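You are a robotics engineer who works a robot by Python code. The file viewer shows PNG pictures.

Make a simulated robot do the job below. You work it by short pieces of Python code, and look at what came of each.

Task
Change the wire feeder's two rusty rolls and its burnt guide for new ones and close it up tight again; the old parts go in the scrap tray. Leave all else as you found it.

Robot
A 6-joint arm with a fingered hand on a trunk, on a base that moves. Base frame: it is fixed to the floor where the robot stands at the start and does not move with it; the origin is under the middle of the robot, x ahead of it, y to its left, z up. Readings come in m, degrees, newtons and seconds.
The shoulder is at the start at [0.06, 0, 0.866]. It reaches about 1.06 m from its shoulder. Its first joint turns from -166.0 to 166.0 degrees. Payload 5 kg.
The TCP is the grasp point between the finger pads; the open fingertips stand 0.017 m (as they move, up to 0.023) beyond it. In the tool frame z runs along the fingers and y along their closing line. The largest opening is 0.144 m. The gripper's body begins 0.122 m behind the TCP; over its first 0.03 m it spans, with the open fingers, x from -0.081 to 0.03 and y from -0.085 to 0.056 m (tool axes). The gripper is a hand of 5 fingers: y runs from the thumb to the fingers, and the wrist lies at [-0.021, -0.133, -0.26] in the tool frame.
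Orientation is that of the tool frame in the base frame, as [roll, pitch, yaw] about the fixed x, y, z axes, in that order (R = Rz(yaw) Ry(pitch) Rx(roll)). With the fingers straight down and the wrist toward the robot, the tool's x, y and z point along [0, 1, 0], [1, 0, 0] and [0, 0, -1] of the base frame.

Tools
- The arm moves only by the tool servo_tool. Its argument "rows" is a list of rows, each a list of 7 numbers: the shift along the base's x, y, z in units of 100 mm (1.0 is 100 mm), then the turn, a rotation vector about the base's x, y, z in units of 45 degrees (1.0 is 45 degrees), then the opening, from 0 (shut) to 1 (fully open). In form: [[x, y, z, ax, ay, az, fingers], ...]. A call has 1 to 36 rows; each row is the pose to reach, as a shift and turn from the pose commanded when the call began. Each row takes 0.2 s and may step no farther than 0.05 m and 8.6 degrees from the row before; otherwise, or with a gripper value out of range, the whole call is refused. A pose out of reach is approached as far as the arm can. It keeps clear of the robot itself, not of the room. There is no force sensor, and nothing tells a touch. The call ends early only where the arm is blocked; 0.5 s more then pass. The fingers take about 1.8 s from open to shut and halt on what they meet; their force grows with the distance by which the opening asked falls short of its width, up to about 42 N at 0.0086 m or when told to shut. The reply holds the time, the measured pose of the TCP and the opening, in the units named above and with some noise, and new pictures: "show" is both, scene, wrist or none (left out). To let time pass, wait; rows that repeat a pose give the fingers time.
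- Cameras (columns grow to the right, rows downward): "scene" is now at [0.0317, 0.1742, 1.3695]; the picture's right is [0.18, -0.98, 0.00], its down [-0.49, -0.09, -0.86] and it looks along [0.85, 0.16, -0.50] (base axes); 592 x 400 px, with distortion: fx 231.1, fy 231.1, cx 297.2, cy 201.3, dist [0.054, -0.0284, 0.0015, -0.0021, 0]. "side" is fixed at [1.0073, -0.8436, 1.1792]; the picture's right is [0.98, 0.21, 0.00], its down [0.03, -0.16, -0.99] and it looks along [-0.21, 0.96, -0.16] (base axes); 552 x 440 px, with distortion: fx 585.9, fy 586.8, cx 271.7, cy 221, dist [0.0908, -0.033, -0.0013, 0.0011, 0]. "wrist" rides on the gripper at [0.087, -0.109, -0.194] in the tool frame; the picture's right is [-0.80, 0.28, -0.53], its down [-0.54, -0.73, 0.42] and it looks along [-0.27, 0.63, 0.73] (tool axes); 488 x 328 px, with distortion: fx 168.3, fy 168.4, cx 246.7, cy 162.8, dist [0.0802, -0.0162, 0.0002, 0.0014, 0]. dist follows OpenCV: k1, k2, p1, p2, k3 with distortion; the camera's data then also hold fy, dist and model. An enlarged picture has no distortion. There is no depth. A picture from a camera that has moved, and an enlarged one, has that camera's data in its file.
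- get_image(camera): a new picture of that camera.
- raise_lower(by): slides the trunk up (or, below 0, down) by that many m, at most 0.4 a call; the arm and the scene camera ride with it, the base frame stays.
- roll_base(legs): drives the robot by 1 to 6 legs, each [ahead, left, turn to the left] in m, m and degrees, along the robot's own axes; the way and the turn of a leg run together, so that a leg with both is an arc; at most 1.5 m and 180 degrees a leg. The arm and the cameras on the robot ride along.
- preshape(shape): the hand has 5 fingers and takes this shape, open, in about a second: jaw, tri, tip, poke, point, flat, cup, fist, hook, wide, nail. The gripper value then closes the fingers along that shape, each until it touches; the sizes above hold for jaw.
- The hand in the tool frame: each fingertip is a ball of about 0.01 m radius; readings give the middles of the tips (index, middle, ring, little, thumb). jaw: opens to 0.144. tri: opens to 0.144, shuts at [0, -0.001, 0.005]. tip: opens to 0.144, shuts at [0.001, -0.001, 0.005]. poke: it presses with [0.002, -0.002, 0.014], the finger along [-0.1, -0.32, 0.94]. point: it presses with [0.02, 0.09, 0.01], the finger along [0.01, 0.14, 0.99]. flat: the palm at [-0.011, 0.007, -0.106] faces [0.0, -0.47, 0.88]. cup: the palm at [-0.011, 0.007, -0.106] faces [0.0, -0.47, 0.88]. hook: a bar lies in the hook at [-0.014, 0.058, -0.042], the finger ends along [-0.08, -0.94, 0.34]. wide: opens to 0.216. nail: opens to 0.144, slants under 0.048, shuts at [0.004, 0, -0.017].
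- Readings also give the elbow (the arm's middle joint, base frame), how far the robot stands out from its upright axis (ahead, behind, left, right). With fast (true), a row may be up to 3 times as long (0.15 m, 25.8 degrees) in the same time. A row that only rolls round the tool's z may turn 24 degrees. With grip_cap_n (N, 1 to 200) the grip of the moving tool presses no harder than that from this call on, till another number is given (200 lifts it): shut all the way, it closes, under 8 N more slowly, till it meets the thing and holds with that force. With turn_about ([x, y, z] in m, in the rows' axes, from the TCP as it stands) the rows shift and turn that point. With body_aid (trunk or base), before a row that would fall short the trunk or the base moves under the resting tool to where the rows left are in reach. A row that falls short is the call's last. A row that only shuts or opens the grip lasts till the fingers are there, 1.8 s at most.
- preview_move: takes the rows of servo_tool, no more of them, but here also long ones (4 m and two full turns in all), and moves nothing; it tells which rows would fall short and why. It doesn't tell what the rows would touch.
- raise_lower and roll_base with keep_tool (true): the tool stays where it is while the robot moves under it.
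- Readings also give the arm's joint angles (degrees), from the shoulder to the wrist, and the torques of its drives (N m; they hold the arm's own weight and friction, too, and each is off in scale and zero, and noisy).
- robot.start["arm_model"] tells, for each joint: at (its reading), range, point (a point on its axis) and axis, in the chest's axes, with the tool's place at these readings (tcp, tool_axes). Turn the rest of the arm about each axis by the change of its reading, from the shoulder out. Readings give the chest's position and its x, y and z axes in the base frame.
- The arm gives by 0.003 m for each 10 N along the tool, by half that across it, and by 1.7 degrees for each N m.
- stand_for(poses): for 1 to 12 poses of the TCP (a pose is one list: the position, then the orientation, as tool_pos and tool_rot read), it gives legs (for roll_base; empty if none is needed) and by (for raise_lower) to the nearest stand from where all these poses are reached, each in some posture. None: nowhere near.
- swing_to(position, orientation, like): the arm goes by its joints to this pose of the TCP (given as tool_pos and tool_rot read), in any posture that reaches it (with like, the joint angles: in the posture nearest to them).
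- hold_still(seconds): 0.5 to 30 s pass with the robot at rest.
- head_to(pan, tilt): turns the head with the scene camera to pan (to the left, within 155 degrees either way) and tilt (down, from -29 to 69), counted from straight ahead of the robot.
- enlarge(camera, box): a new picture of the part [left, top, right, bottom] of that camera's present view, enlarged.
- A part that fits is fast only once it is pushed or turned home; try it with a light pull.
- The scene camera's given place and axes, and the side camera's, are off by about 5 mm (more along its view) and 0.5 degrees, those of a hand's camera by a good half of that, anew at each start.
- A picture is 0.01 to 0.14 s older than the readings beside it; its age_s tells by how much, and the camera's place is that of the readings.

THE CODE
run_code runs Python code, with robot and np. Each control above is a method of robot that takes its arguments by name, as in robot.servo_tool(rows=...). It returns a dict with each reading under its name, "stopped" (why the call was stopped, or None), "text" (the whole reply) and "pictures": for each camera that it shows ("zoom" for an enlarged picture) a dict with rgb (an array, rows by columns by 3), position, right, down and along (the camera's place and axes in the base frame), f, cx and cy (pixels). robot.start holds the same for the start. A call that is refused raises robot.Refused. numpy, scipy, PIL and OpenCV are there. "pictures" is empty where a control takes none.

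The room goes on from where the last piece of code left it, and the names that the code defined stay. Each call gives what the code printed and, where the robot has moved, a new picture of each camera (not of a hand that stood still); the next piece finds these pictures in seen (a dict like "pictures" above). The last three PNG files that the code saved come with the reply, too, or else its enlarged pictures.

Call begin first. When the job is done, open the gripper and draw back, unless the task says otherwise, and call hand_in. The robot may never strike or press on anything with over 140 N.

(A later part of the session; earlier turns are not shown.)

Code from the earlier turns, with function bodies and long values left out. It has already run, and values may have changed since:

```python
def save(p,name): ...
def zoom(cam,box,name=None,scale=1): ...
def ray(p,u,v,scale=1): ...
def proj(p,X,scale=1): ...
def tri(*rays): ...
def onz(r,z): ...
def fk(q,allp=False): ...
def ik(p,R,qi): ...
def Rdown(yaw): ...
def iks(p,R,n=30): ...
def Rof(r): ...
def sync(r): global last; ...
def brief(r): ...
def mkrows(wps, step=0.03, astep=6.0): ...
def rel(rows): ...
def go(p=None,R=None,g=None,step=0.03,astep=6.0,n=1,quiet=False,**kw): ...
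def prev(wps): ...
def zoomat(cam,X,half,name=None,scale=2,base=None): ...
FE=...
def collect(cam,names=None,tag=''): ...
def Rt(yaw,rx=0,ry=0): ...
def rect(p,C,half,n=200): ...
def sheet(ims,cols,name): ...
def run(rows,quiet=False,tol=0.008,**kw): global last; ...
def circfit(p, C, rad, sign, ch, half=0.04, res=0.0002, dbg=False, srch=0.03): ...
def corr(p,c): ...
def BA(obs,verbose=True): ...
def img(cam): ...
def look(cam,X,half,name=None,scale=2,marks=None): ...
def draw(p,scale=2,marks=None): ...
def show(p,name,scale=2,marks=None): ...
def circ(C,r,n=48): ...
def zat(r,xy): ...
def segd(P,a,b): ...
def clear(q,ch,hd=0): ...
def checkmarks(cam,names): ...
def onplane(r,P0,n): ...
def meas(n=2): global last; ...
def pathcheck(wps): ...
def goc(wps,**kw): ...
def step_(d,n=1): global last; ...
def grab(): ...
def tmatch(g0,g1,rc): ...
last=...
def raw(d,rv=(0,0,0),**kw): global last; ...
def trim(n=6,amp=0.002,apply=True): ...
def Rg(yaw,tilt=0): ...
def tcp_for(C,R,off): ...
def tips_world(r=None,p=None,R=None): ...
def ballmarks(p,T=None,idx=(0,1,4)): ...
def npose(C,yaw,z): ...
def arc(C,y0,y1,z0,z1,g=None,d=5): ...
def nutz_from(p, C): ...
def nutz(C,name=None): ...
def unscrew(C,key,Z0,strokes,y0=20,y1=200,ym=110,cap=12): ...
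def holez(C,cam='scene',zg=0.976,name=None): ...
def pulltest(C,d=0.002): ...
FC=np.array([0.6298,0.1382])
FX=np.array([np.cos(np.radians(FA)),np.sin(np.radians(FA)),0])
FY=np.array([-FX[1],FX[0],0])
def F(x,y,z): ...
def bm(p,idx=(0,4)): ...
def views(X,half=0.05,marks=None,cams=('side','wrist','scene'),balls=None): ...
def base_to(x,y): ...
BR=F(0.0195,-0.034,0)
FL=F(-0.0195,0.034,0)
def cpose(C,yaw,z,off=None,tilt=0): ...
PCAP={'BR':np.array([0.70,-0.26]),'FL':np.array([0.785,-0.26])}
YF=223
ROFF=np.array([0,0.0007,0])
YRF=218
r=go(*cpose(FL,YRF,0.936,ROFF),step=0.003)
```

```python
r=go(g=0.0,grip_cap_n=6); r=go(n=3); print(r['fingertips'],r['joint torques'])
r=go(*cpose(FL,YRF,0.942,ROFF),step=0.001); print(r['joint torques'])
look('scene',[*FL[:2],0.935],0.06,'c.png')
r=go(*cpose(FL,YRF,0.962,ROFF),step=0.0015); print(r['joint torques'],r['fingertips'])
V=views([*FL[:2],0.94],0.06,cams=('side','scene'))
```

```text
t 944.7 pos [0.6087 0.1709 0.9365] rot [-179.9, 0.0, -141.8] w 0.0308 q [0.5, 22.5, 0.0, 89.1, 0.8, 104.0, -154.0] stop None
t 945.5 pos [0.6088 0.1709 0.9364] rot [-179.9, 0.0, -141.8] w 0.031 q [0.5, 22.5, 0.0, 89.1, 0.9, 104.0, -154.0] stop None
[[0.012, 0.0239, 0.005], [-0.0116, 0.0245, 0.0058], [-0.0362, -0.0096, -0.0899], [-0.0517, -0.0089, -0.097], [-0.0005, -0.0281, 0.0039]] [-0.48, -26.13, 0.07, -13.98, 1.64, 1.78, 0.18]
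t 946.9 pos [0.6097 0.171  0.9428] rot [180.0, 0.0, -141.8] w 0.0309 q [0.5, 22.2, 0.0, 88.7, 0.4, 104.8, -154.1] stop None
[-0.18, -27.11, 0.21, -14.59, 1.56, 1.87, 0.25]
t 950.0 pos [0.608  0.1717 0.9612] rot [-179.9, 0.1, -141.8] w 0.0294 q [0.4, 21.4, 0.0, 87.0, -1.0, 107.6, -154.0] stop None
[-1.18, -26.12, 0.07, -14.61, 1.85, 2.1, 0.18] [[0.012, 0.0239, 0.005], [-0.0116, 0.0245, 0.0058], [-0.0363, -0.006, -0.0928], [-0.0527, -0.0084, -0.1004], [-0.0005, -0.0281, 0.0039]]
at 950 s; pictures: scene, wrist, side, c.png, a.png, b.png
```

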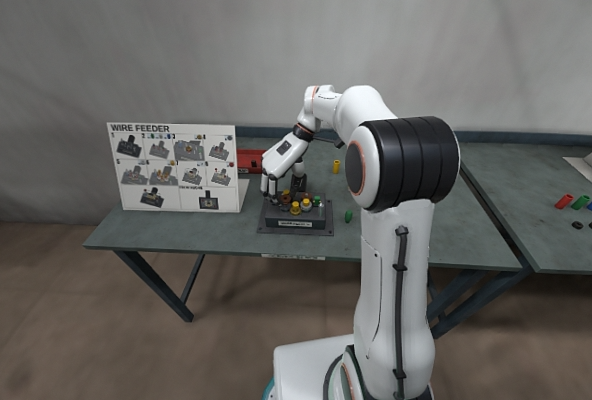

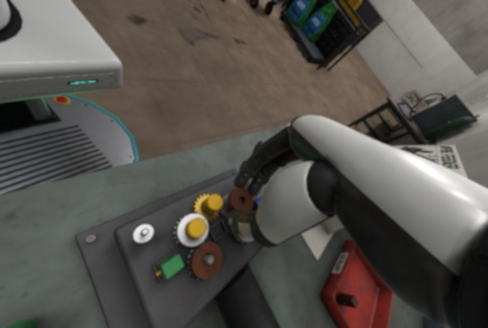

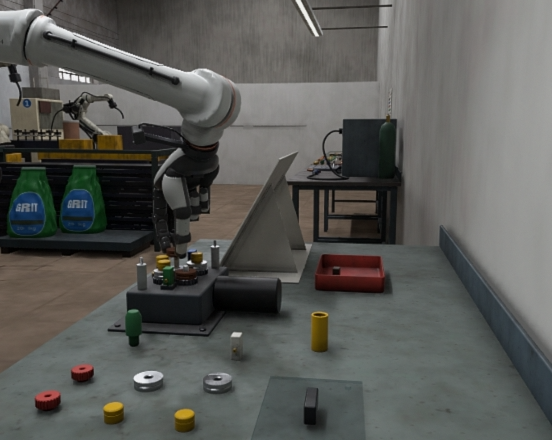

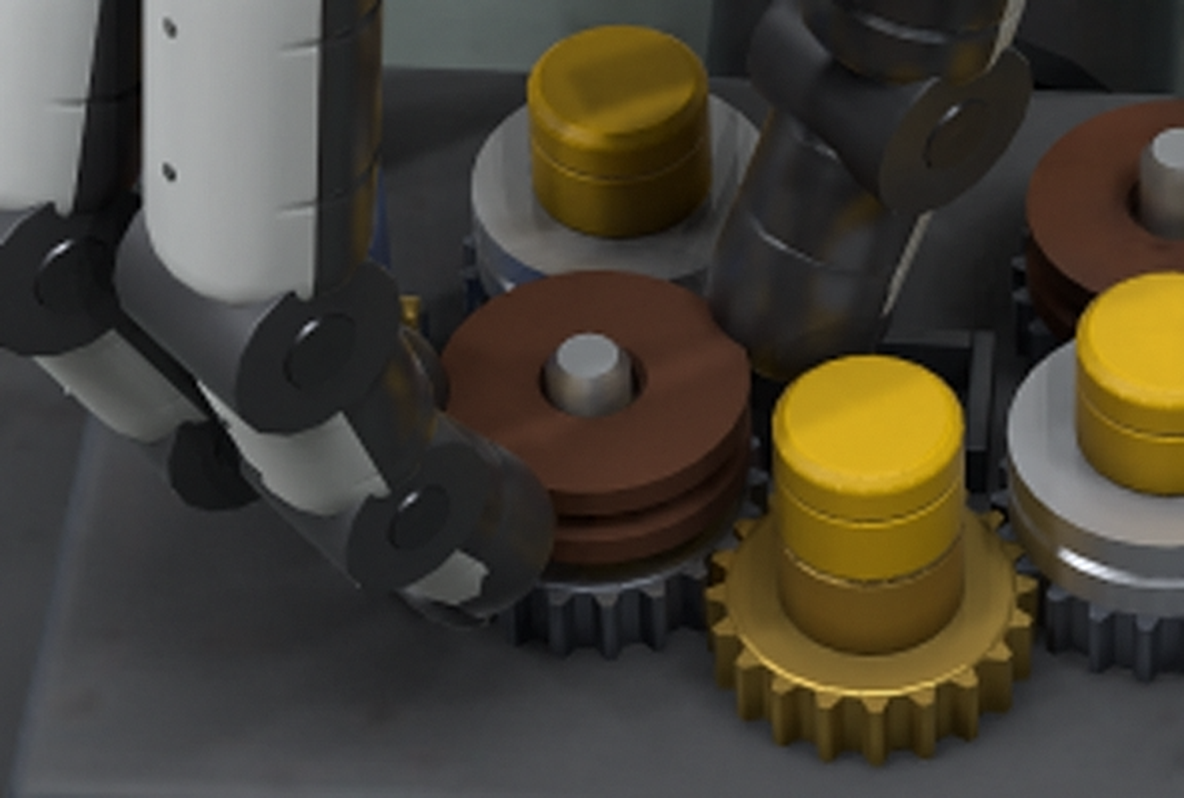

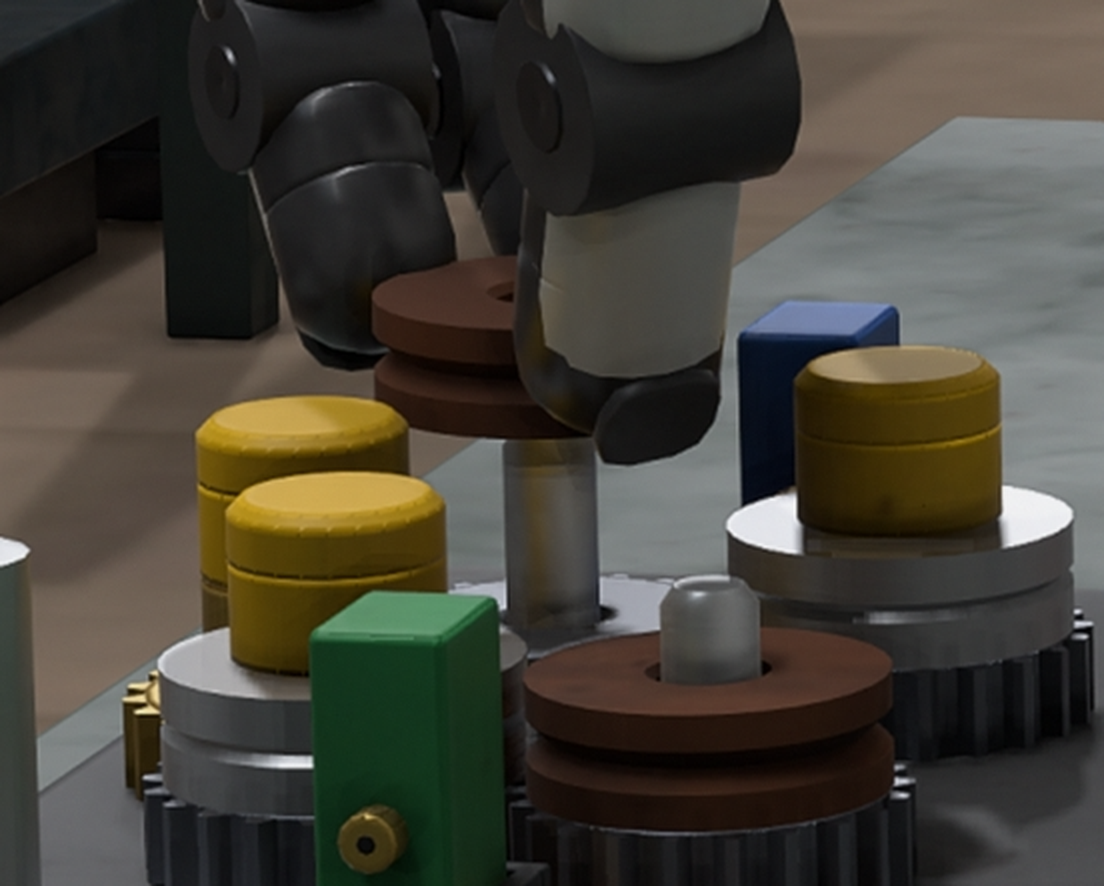

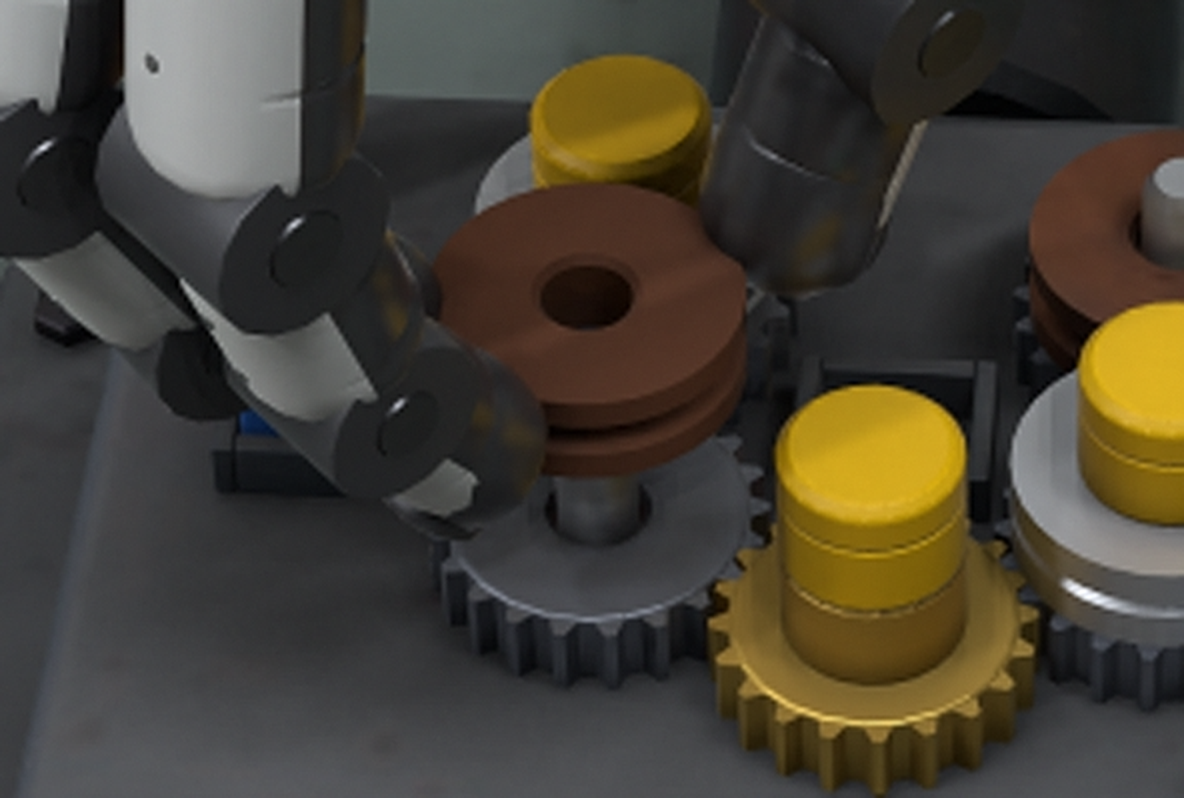

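```python
def to_tray(xy,yaw,via):
    goc(via+[([0.78,-0.04,1.02],Rdown(172),None)],step=0.02,astep=4)
    base_to(0.175,0.10)
    goc([([0.93,0.24,0.98],Rdown(yaw),None),([*xy,0.95],None,None),([*xy,0.89],None,None)],step=0.02)
    go([*xy,0.8715],step=0.003)
    print(last['joint torques'])
    go(g=0.33,n=3); go(n=1)
    go([*xy,0.95],step=0.012)
    look('wrist',[*xy,0.86],0.12,'a.png')
    goc([([0.93,0.24,0.99],None,None),([0.85,0.14,1.03],None,None)])
    base_to(0.10,-0.08)
go(*cpose(FL,YRF,1.01,ROFF),step=0.01)
to_tray([0.935,0.435],170,[([0.66,0.05,1.02],Rdown(190),None)])
```

```text
t 951.4 pos [0.609  0.1707 1.011 ] rot [-179.9, 0.1, -141.8] w 0.0294 q [0.5, 20.0, 0.0, 82.0, -4.8, 115.3, -154.5] stop None
ik err 0.0000 card clear 0.154 qmin [   4.   16.    0.   63.   -3.  105. -151.] qmax [  25.   32.    0.   86.    4.  113. -128.]
t 955.5 pos [ 0.7795 -0.0397  1.0206] rot [-180.0, -0.1, 172.2] w 0.0294 q [25.1, 32.1, 0.0, 63.0, 3.5, 105.8, -128.5] stop None
[0.1763, 0.1088, 15.2] None 0.0294
ik err 0.0000 card clear 0.024 qmin [   1.   34.    0.   35.    4.   81. -125.] qmax [ 23.  55.   0.  61.  13. 104. -97.]
t 962.6 pos [0.9354 0.4338 0.8916] rot [179.9, 0.0, 169.9] w 0.0294 q [1.1, 53.9, 0.0, 44.9, 13.2, 81.0, -98.9] stop None
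t 964.4 pos [0.9366 0.4322 0.8725] rot [179.9, 0.0, 169.9] w 0.0294 q [1.1, 54.4, 0.0, 46.6, 14.5, 78.8, -99.6] stop None
[-0.39, -38.89, -0.01, -16.13, 2.26, 0.39, 0.17]
t 966.3 pos [0.9365 0.4322 0.873 ] rot [179.9, 0.0, 169.9] w 0.0464 q [1.1, 54.4, 0.0, 46.6, 14.5, 78.8, -99.6] stop None
t 966.7 pos [0.9365 0.4322 0.873 ] rot [179.9, 0.0, 169.9] w 0.0464 q [1.1, 54.4, 0.0, 46.6, 14.5, 78.8, -99.6] stop None
t 968.6 pos [0.935  0.4332 0.9501] rot [179.9, 0.0, 169.9] w 0.0464 q [1.0, 53.8, 0.0, 36.9, 8.5, 89.3, -97.1] stop None
ik err 0.0000 card clear 0.042 qmin [   3.   30.    0.   39.    4.   90. -127.] qmax [  26.   52.    0.   64.    8.  105. -100.]
t 971.5 pos [0.8497 0.1377 1.032 ] rot [179.6, 0.3, 169.9] w 0.0464 q [26.3, 30.4, 0.0, 64.2, 4.4, 105.0, -126.9] stop None
[0.0985, -0.0781, 15.0] None 0.0464
at 973 s; pictures: scene, wrist, side, a.png
```

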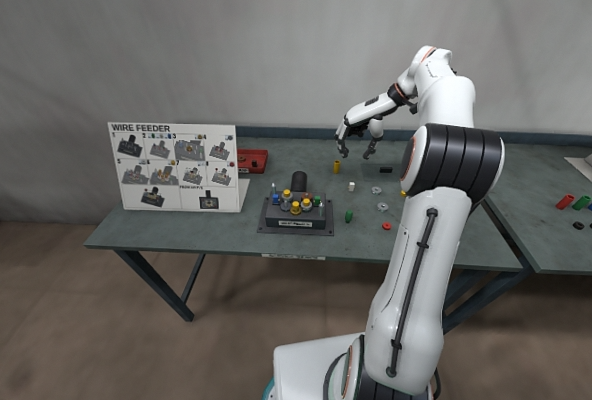

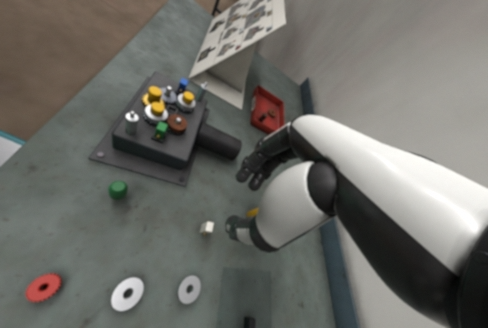

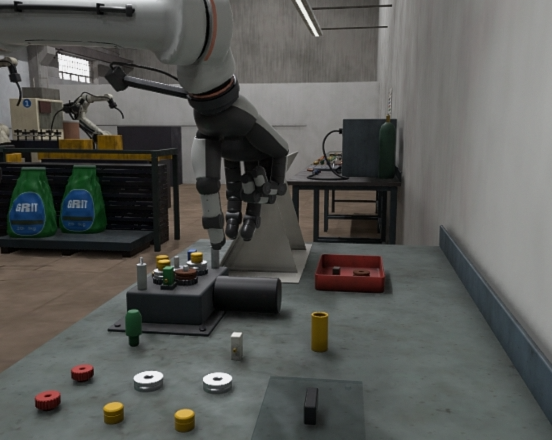

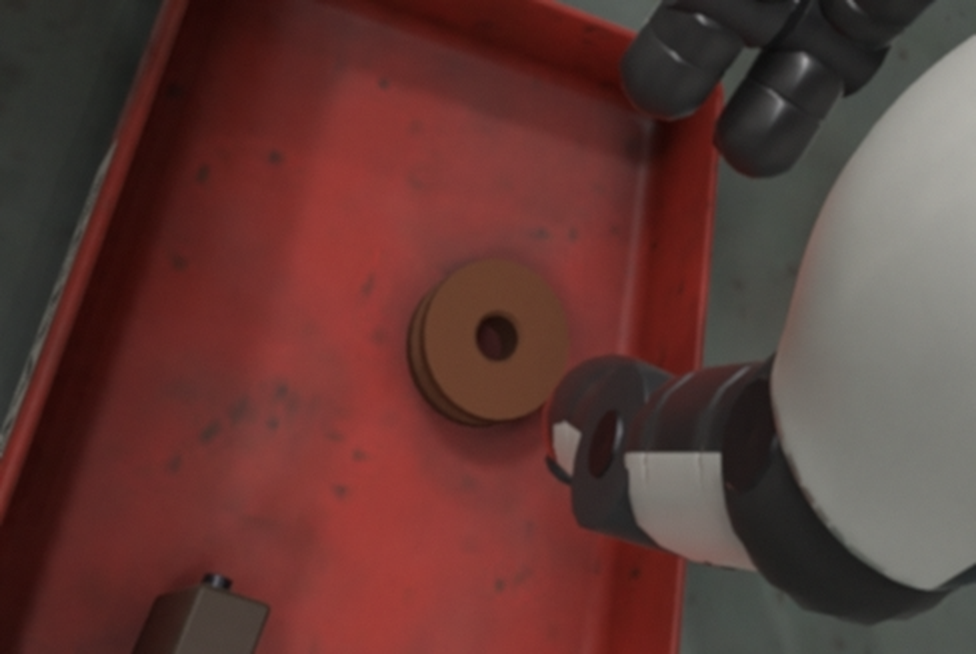

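```python
YRB=38
goc([(*cpose(BR,110,1.02,ROFF),0.31),(*cpose(BR,YRB,1.0,ROFF),None),(*cpose(BR,YRB,0.965,ROFF),None)])
trim()
r=go(*cpose(BR,YRB,0.936,ROFF),step=0.003); print(r['joint torques'])
V=views([*BR[:2],0.935],0.06,cams=('side','wrist','scene'))
```

```text
ik err 0.0000 card clear 0.126 qmin [ -19.   -9.    0.   72.  -64.   43. -120.] qmax [ 25.  25.   0. 116.  17.  97.  77.]
t 979.8 pos [0.6499 0.1071 0.9647] rot [-179.9, 0.1, 38.2] w 0.0445 q [-18.5, 6.6, 0.0, 106.0, -63.3, 82.3, 77.0] stop None
trim [ 0.7 -1.9 -0.3] [-0.14 -0.11 -0.2 ]
t 986.0 pos [0.6503 0.1051 0.9338] rot [-179.9, 0.1, 37.7] w 0.0445 q [-18.2, 8.2, 0.0, 108.3, -63.0, 78.8, 81.2] stop None
[-0.45, -22.03, -0.01, -14.54, -2.37, -0.37, 0.27]
at 986 s; pictures: scene, wrist, side, a.png, b.png, c.png
```

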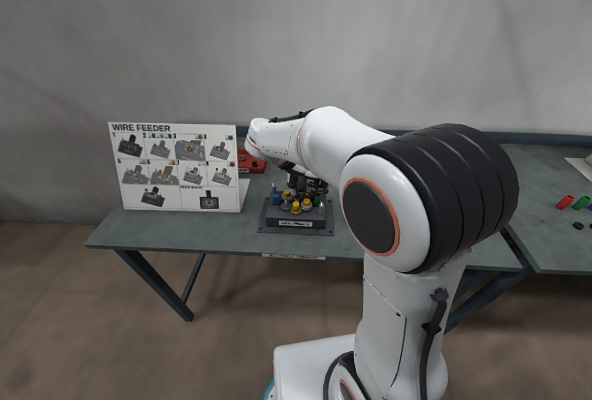

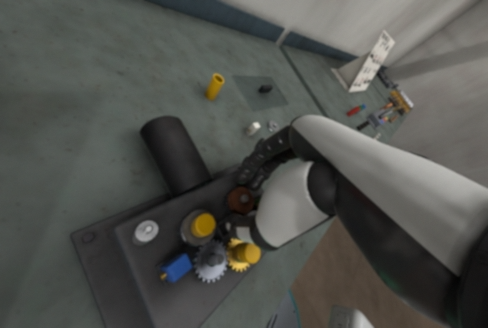

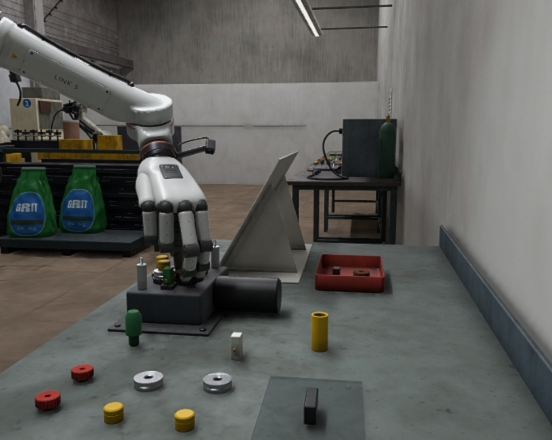

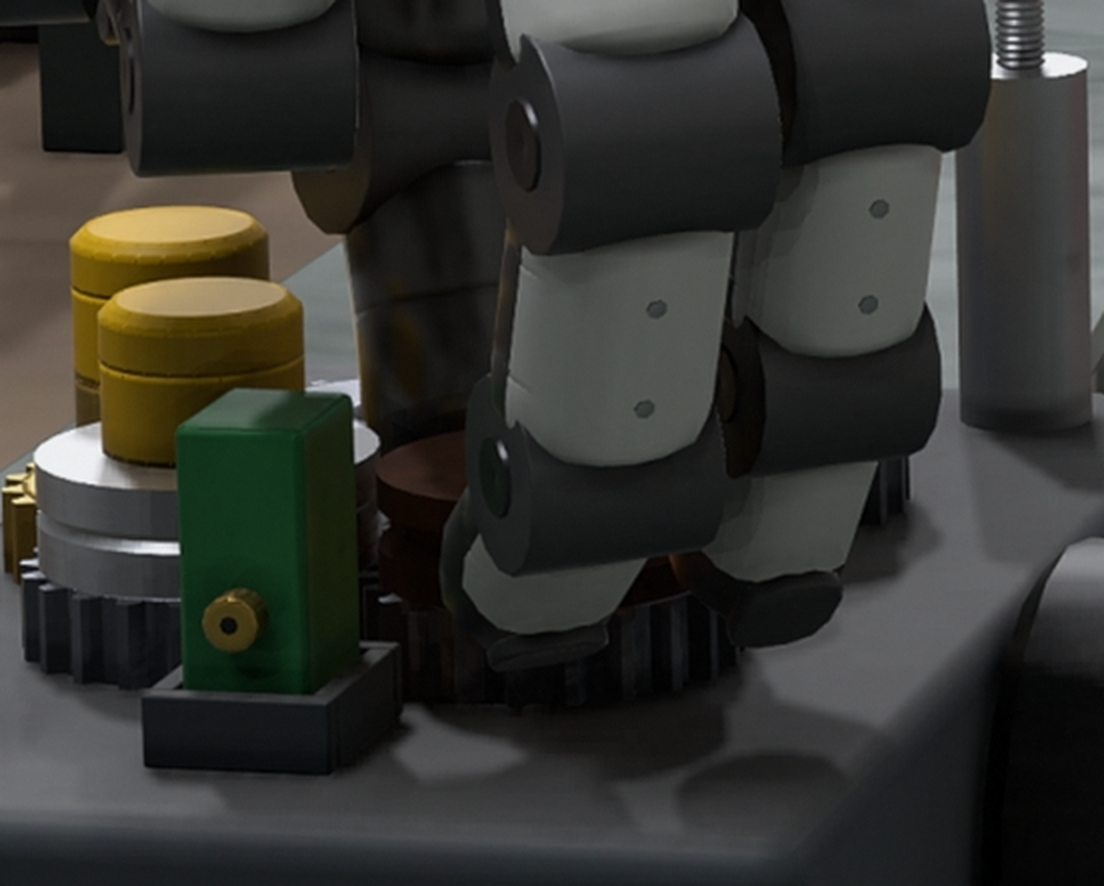

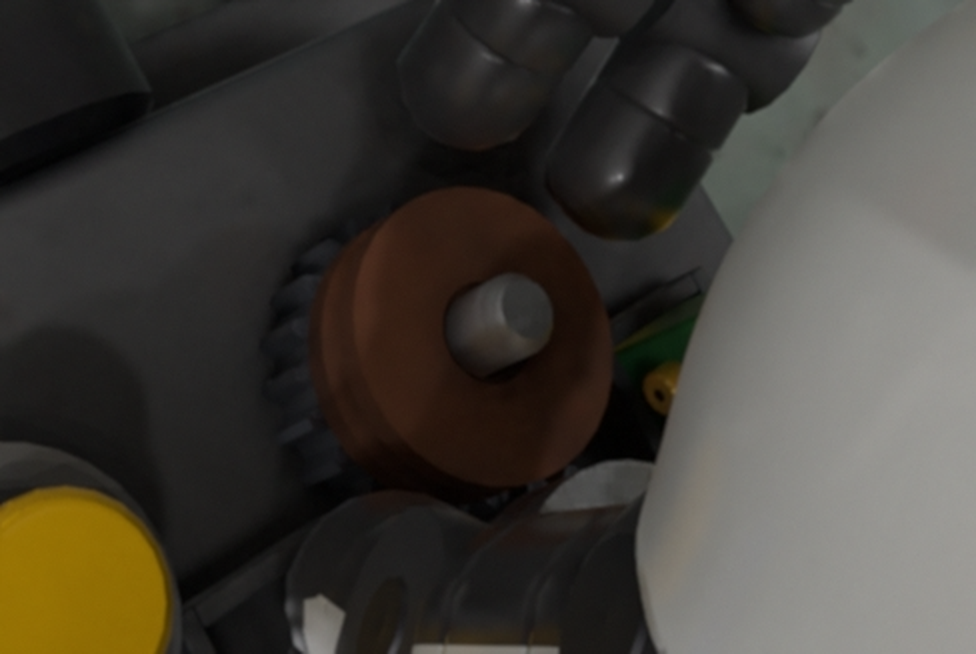

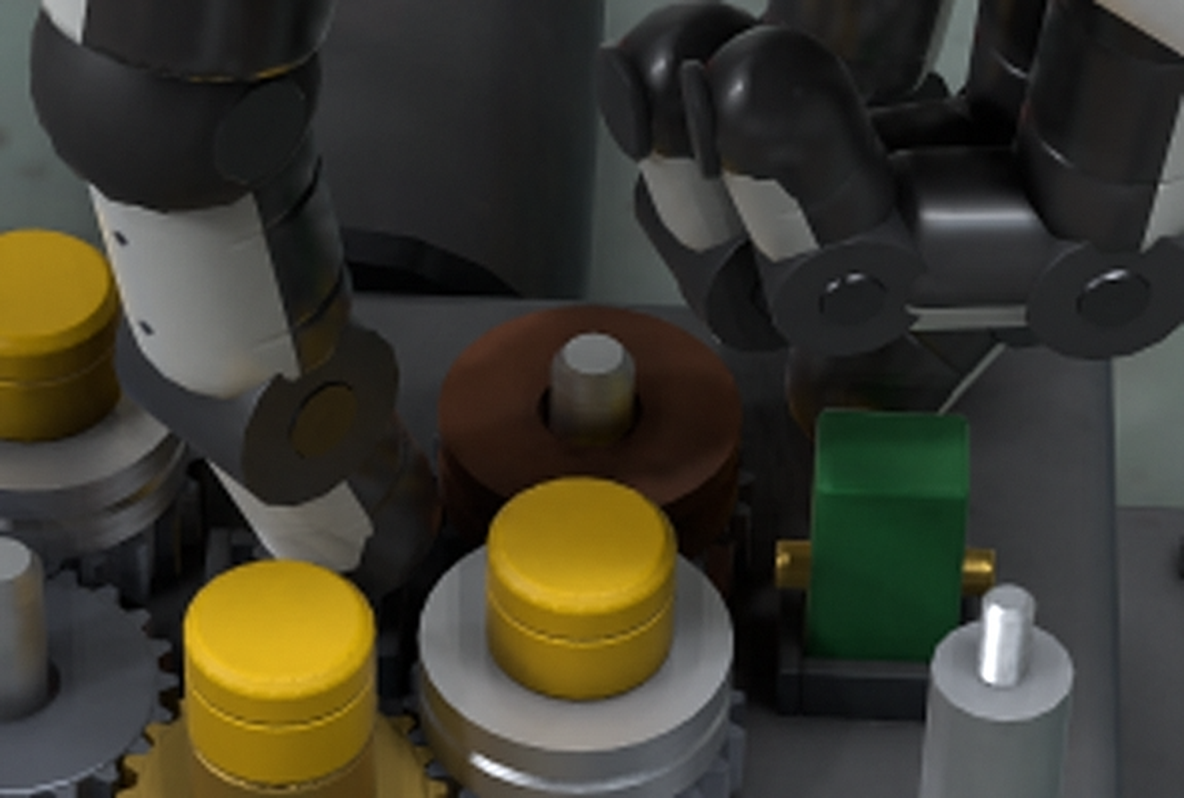

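```python
r=go(g=0.0,grip_cap_n=6); r=go(n=3); print(r['fingertips'],r['joint torques'])
r=go(*cpose(BR,YRB,0.942,ROFF),step=0.001); print(r['joint torques'])
r=go(*cpose(BR,YRB,0.964,ROFF),step=0.0015); print(r['joint torques'],r['fingertips'])
V=views([*BR[:2],0.94],0.06,cams=('side','scene'))
```

```text
t 987.1 pos [0.6501 0.1051 0.9339] rot [-179.9, 0.1, 37.7] w 0.0283 q [-18.2, 8.2, 0.0, 108.3, -63.0, 78.8, 81.2] stop None
t 987.9 pos [0.6502 0.105  0.9339] rot [-179.9, 0.1, 37.7] w 0.0294 q [-18.3, 8.2, 0.0, 108.3, -63.0, 78.8, 81.2] stop None
[[0.012, 0.0237, 0.0053], [-0.0122, 0.0236, 0.0061], [-0.035, -0.0089, -0.0875], [-0.0502, -0.0101, -0.0961], [0.0002, -0.0272, 0.0042]] [-0.5, -21.78, 0.38, -14.71, -2.4, -0.35, 0.25]
t 989.4 pos [0.6511 0.1062 0.9423] rot [-179.9, 0.1, 37.7] w 0.0296 q [-18.3, 8.0, 0.0, 107.7, -63.1, 79.6, 80.3] stop None
[-1.31, -21.46, 0.3, -15.71, -2.48, -0.34, 0.18]
t 992.8 pos [0.6513 0.1045 0.9637] rot [-179.9, 0.1, 37.7] w 0.0292 q [-18.2, 6.7, 0.0, 106.0, -63.3, 82.4, 77.2] stop None
[-0.27, -21.95, -0.02, -15.46, -2.47, -0.52, 0.25] [[0.0128, 0.0242, 0.0042], [-0.0123, 0.0236, 0.0059], [-0.0361, -0.0063, -0.0926], [-0.0525, -0.0082, -0.1005], [0.0011, -0.0273, 0.0036]]
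at 993 s; pictures: scene, wrist, side, a.png, b.png
```

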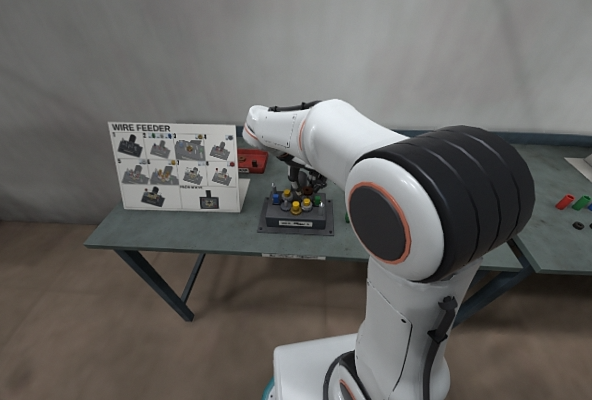

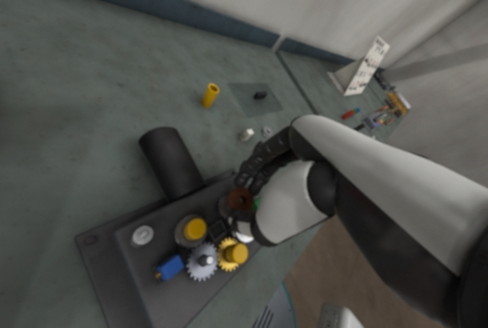

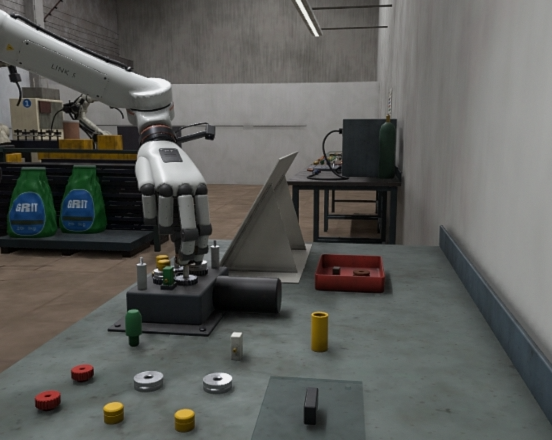

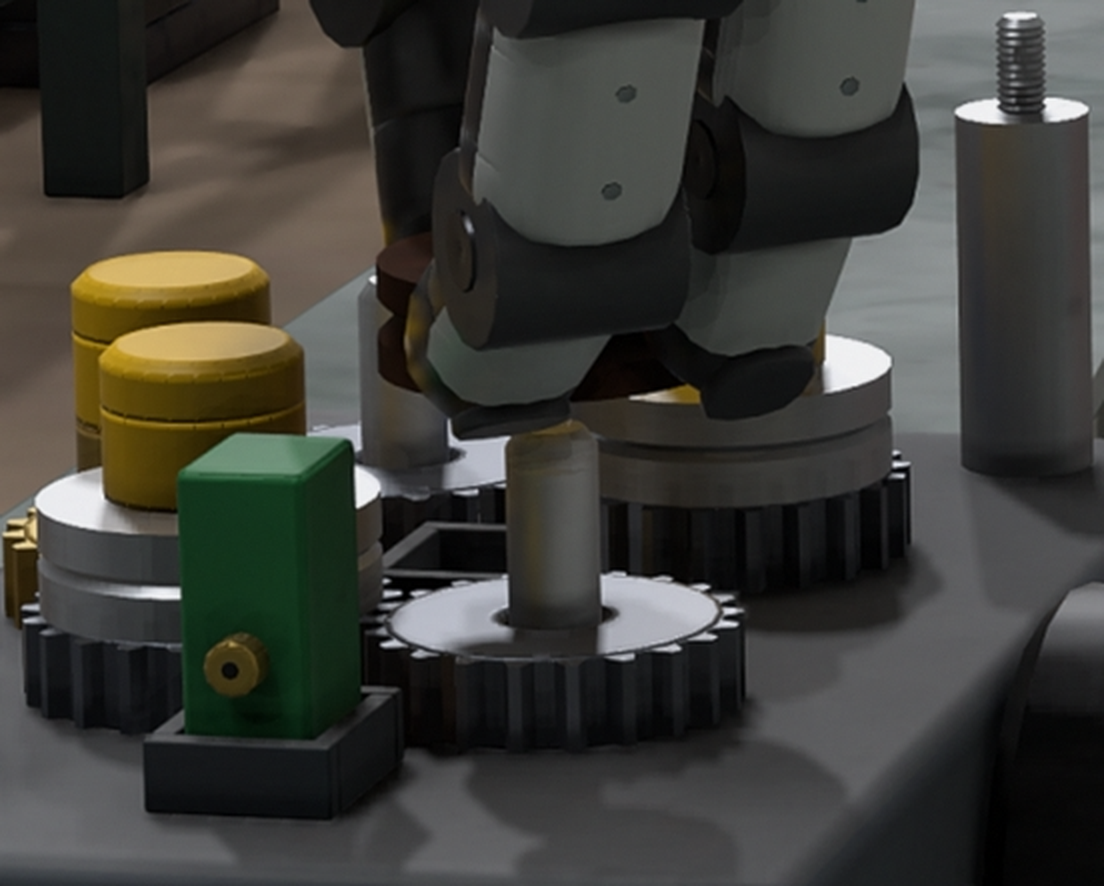

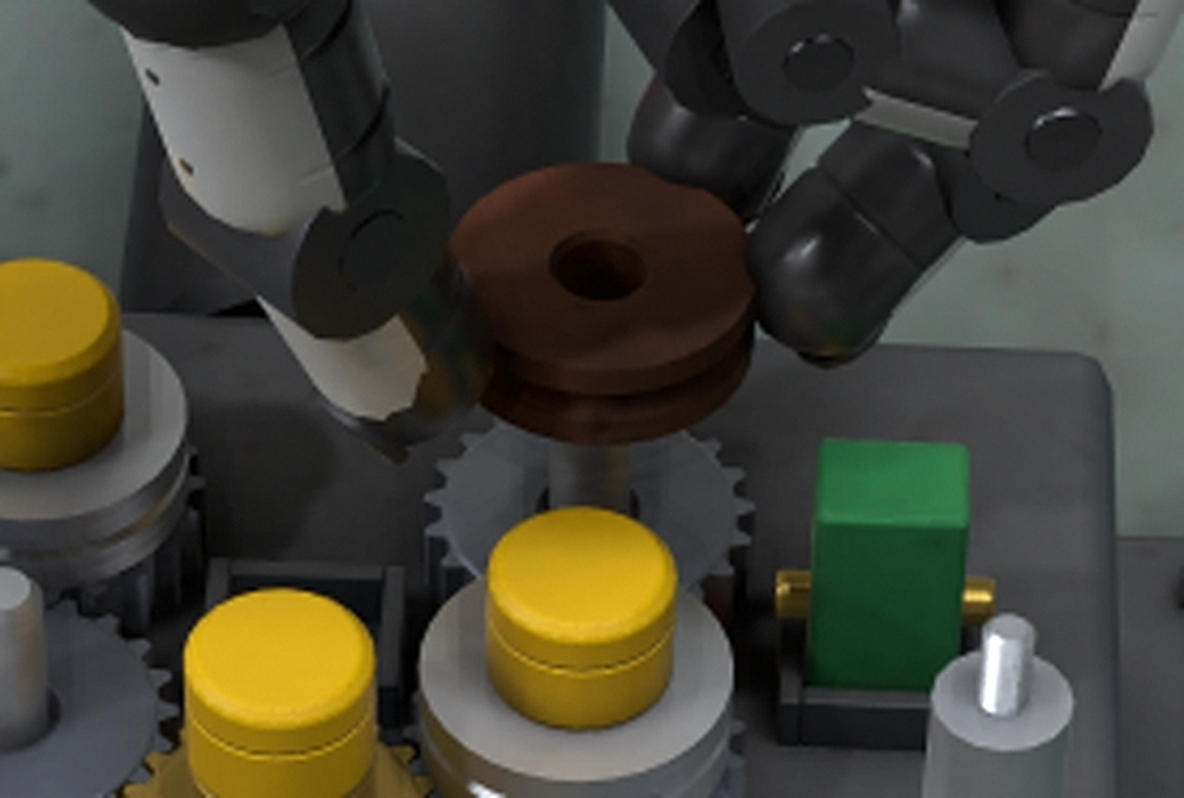

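```python
go(*cpose(BR,YRB,1.01,ROFF),step=0.01)
to_tray([0.945,0.372],172,[([0.66,0.05,1.02],Rdown(100),None)])
robot.head_to(pan=-8,tilt=45)
SH=look('scene',F(0,0,0.935),0.07,'b.png'); SHs=look('side',F(0,0,0.935),0.06,'c.png')
```

```text
t 994.7 pos [0.6523 0.1062 1.0093] rot [-179.9, 0.1, 37.7] w 0.0295 q [-18.1, 5.1, 0.0, 101.3, -64.4, 88.4, 70.7] stop None
ik err 0.0000 card clear 0.155 qmin [ -17.  -10.    0.   63.  -63.   43. -128.] qmax [ 25.  32.   0. 116.  17. 105.  68.]
t 1002.7 pos [ 0.779  -0.0399  1.0183] rot [-179.8, -0.3, 171.9] w 0.0279 q [25.3, 32.4, 0.0, 62.7, 3.5, 105.6, -127.9] stop None
[0.1775, 0.0968, 15.2] None 0.0279
ik err 0.0000 card clear 0.071 qmin [   5.   35.    0.   35.    4.   86. -125.] qmax [  23.   55.    0.   60.   12.  104. -104.]
t 1008.6 pos [0.9448 0.3724 0.8896] rot [180.0, -0.2, 172.0] w 0.0279 q [5.3, 54.5, 0.0, 44.0, 11.9, 86.3, -105.9] stop None
t 1010.3 pos [0.944  0.3741 0.872 ] rot [180.0, -0.1, 172.0] w 0.0279 q [5.3, 54.8, 0.0, 46.0, 13.2, 83.9, -106.5] stop None
[-0.1, -36.29, 0.27, -15.96, 1.73, 0.58, 0.08]
t 1012.2 pos [0.9443 0.3723 0.8706] rot [180.0, -0.1, 172.0] w 0.0482 q [5.4, 54.9, 0.0, 46.0, 13.2, 83.9, -106.6] stop None
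t 1012.9 pos [0.9453 0.3725 0.8703] rot [-179.9, -0.1, 172.0] w 0.0478 q [5.3, 54.9, 0.0, 45.9, 13.2, 83.9, -106.5] stop None
t 1014.7 pos [0.9444 0.372  0.9488] rot [180.0, -0.1, 172.0] w 0.0471 q [5.4, 54.5, 0.0, 35.9, 7.3, 94.7, -104.5] stop None
ik err 0.0000 card clear 0.094 qmin [   7.   30.    0.   39.    3.   96. -128.] qmax [  25.   52.    0.   64.    7.  106. -107.]
t 1017.2 pos [0.852  0.1393 1.0289] rot [179.7, 0.2, 172.0] w 0.0471 q [25.3, 30.9, 0.0, 63.7, 3.7, 106.0, -128.2] stop None
[0.0968, -0.0834, 15.1] None 0.0471
at 1020 s; pictures: scene, wrist, side, a.png, b.png, c.png
```

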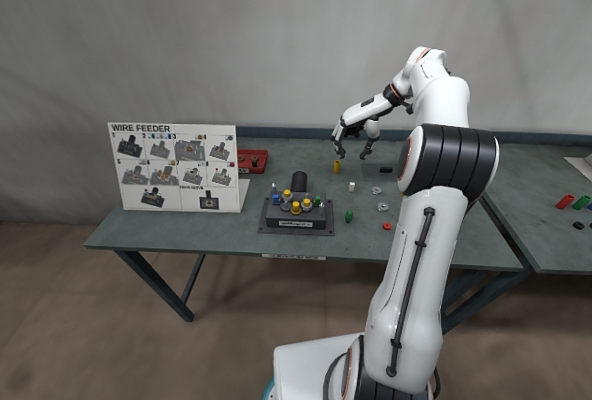

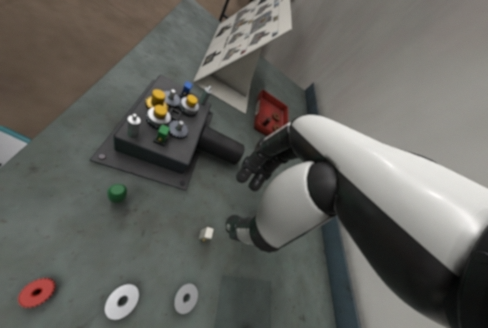

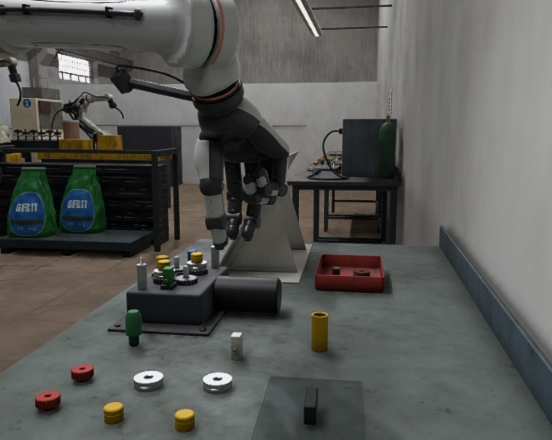

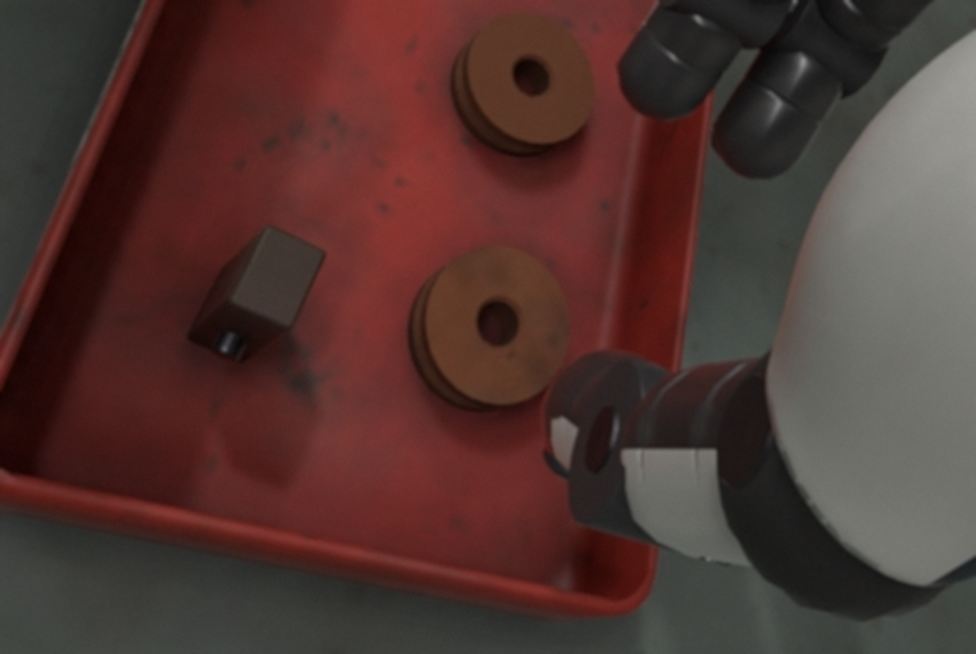

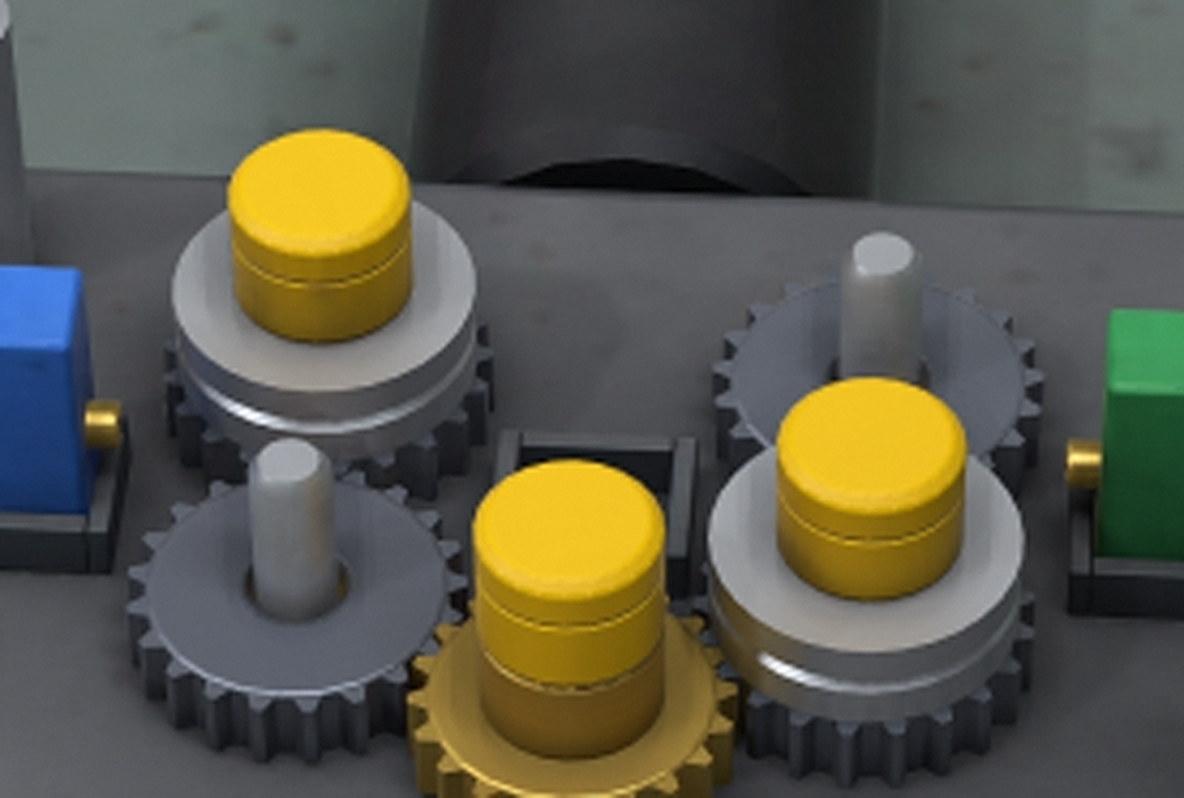

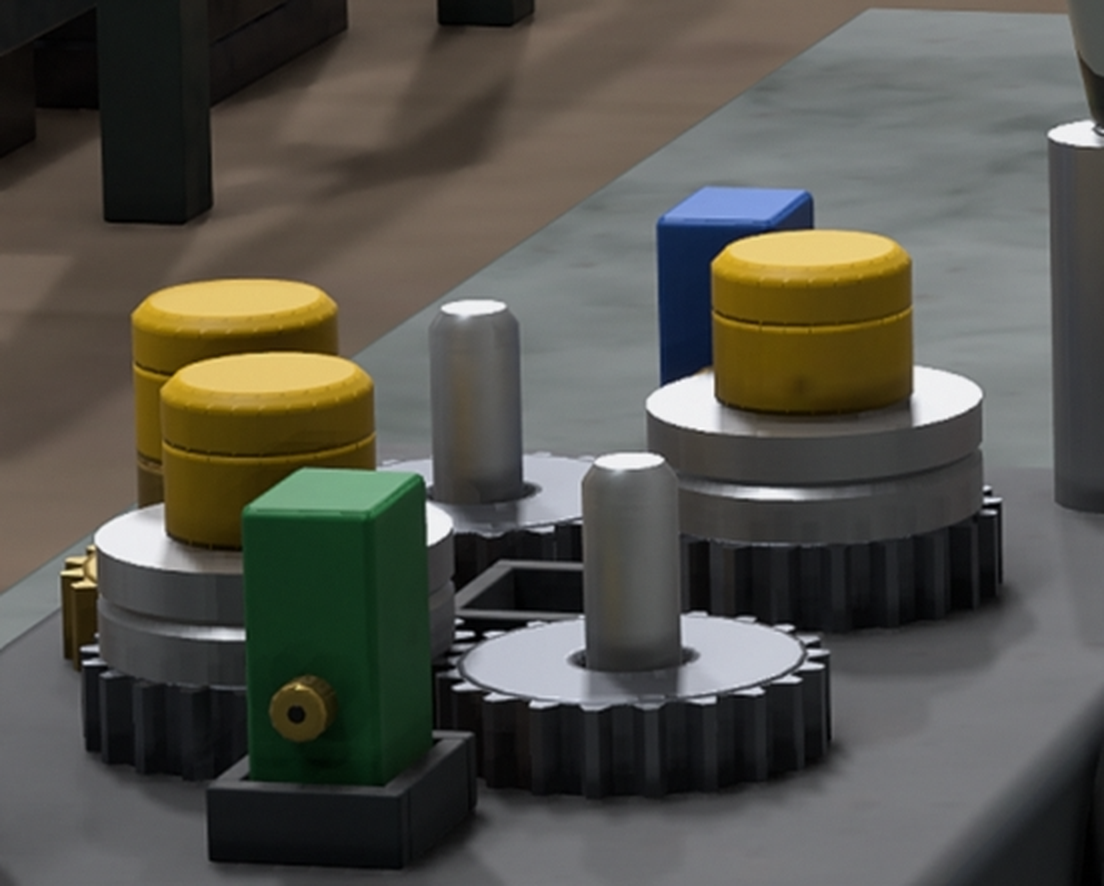

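```python
SFL,e1=tri(ray(SH,290,461,2),ray(SHs,474,307,2));SBR,e2=tri(ray(SH,883,253,2),ray(SHs,630,461,2));print(SFL,e1,FL,SBR,e2,BR)
for uv in [(504,431),(698,438),(520,449),(675,453)]: X=onz(ray(SH,*uv,2),0.9188); print('socket',(X[:2]-FC)@FX[:2],(X[:2]-FC)@FY[:2])
def find_roll(k):
    p=look('scene',FE[k],0.05); X1=circfit(p,FE[k],0.0183,-1,[.3,.3,.4],srch=0.008)
    p=look('side',FE[k],0.05); X2=circfit(p,FE[k],0.0183,-1,[.3,.3,.4],srch=0.008); print(X1[:3],X2[:3])
    return X1[0],X2[0]
goc([([0.75,0.0,1.03],Rdown(100),0.31)])
print(find_roll('rollA'),find_roll('rollB'))
goc([(*cpose(FE['rollA'],70,0.95,ROFF),None),(*cpose(FE['rollA'],70,0.895,ROFF),None)]); trim()
w=look('wrist',FE['rollA'],0.05,'a.png'); print(circfit(w,FE['rollA'],0.0183,-1,[.3,.3,.4],srch=0.008)[:3])
```

```text
[0.6085 0.171  0.942 ] [0.0001, 0.0001] [0.6084 0.1711 0.    ] [0.6514 0.1052 0.942 ] [0.0002, 0.0002] [0.6512 0.1053 0.    ]
socket 0.01014631146939769 0.011538015798609995
socket 0.010301100229887693 -0.012277322292936576
socket 0.007157215364418266 0.00934574525826751
socket 0.007557475530363822 -0.009616137295617493
ik err 0.0000 card clear 0.285 qmin [  13.    3.    0.   68.   -5.   46. -122.] qmax [ 25.  28.   0. 101.  15. 100. -24.]
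t 1024.1 pos [0.748  0.0005 1.0305] rot [-180.0, -0.2, 99.9] w 0.0456 q [13.0, 2.7, 0.0, 101.1, -4.6, 46.3, -24.0] stop None
(array([ 0.7018, -0.1707,  0.8633]), np.float64(0.018484990500273937), np.float64(3.7935353463952786)) (array([ 0.7023, -0.1725,  0.8633]), np.float64(0.018503969302627623), np.float64(3.8956424108646024))
(array([ 0.7909, -0.1584,  0.8633]), np.float64(0.01849073865213804), np.float64(3.8203034873663517)) (array([ 0.7911, -0.16  ,  0.8633]), np.float64(0.018516939058683148), np.float64(3.8930274677850534))
(array([ 0.7018, -0.1707,  0.8633]), array([ 0.7023, -0.1725,  0.8633])) (array([ 0.7909, -0.1584,  0.8633]), array([ 0.7911, -0.16  ,  0.8633]))
ik err 0.0000 card clear 0.309 qmin [ 15.  -1.   0. 104. -21.  23. -19.] qmax [ 27.   3.   0. 121.  -6.  43.  15.]
t 1026.3 pos [ 0.7023 -0.1734  0.8946] rot [-179.9, -0.1, 70.2] w 0.0456 q [26.9, 3.0, 0.0, 120.7, -19.9, 23.3, 13.8] stop None
trim [ 1.   0.2 -0.7] [-0.09  0.03 -0.2 ]
(array([ 0.7016, -0.1701,  0.8633]), np.float64(0.01858596746859411), np.float64(2.2964713944902204))
at 1030 s; pictures: scene, wrist, side, a.png
```

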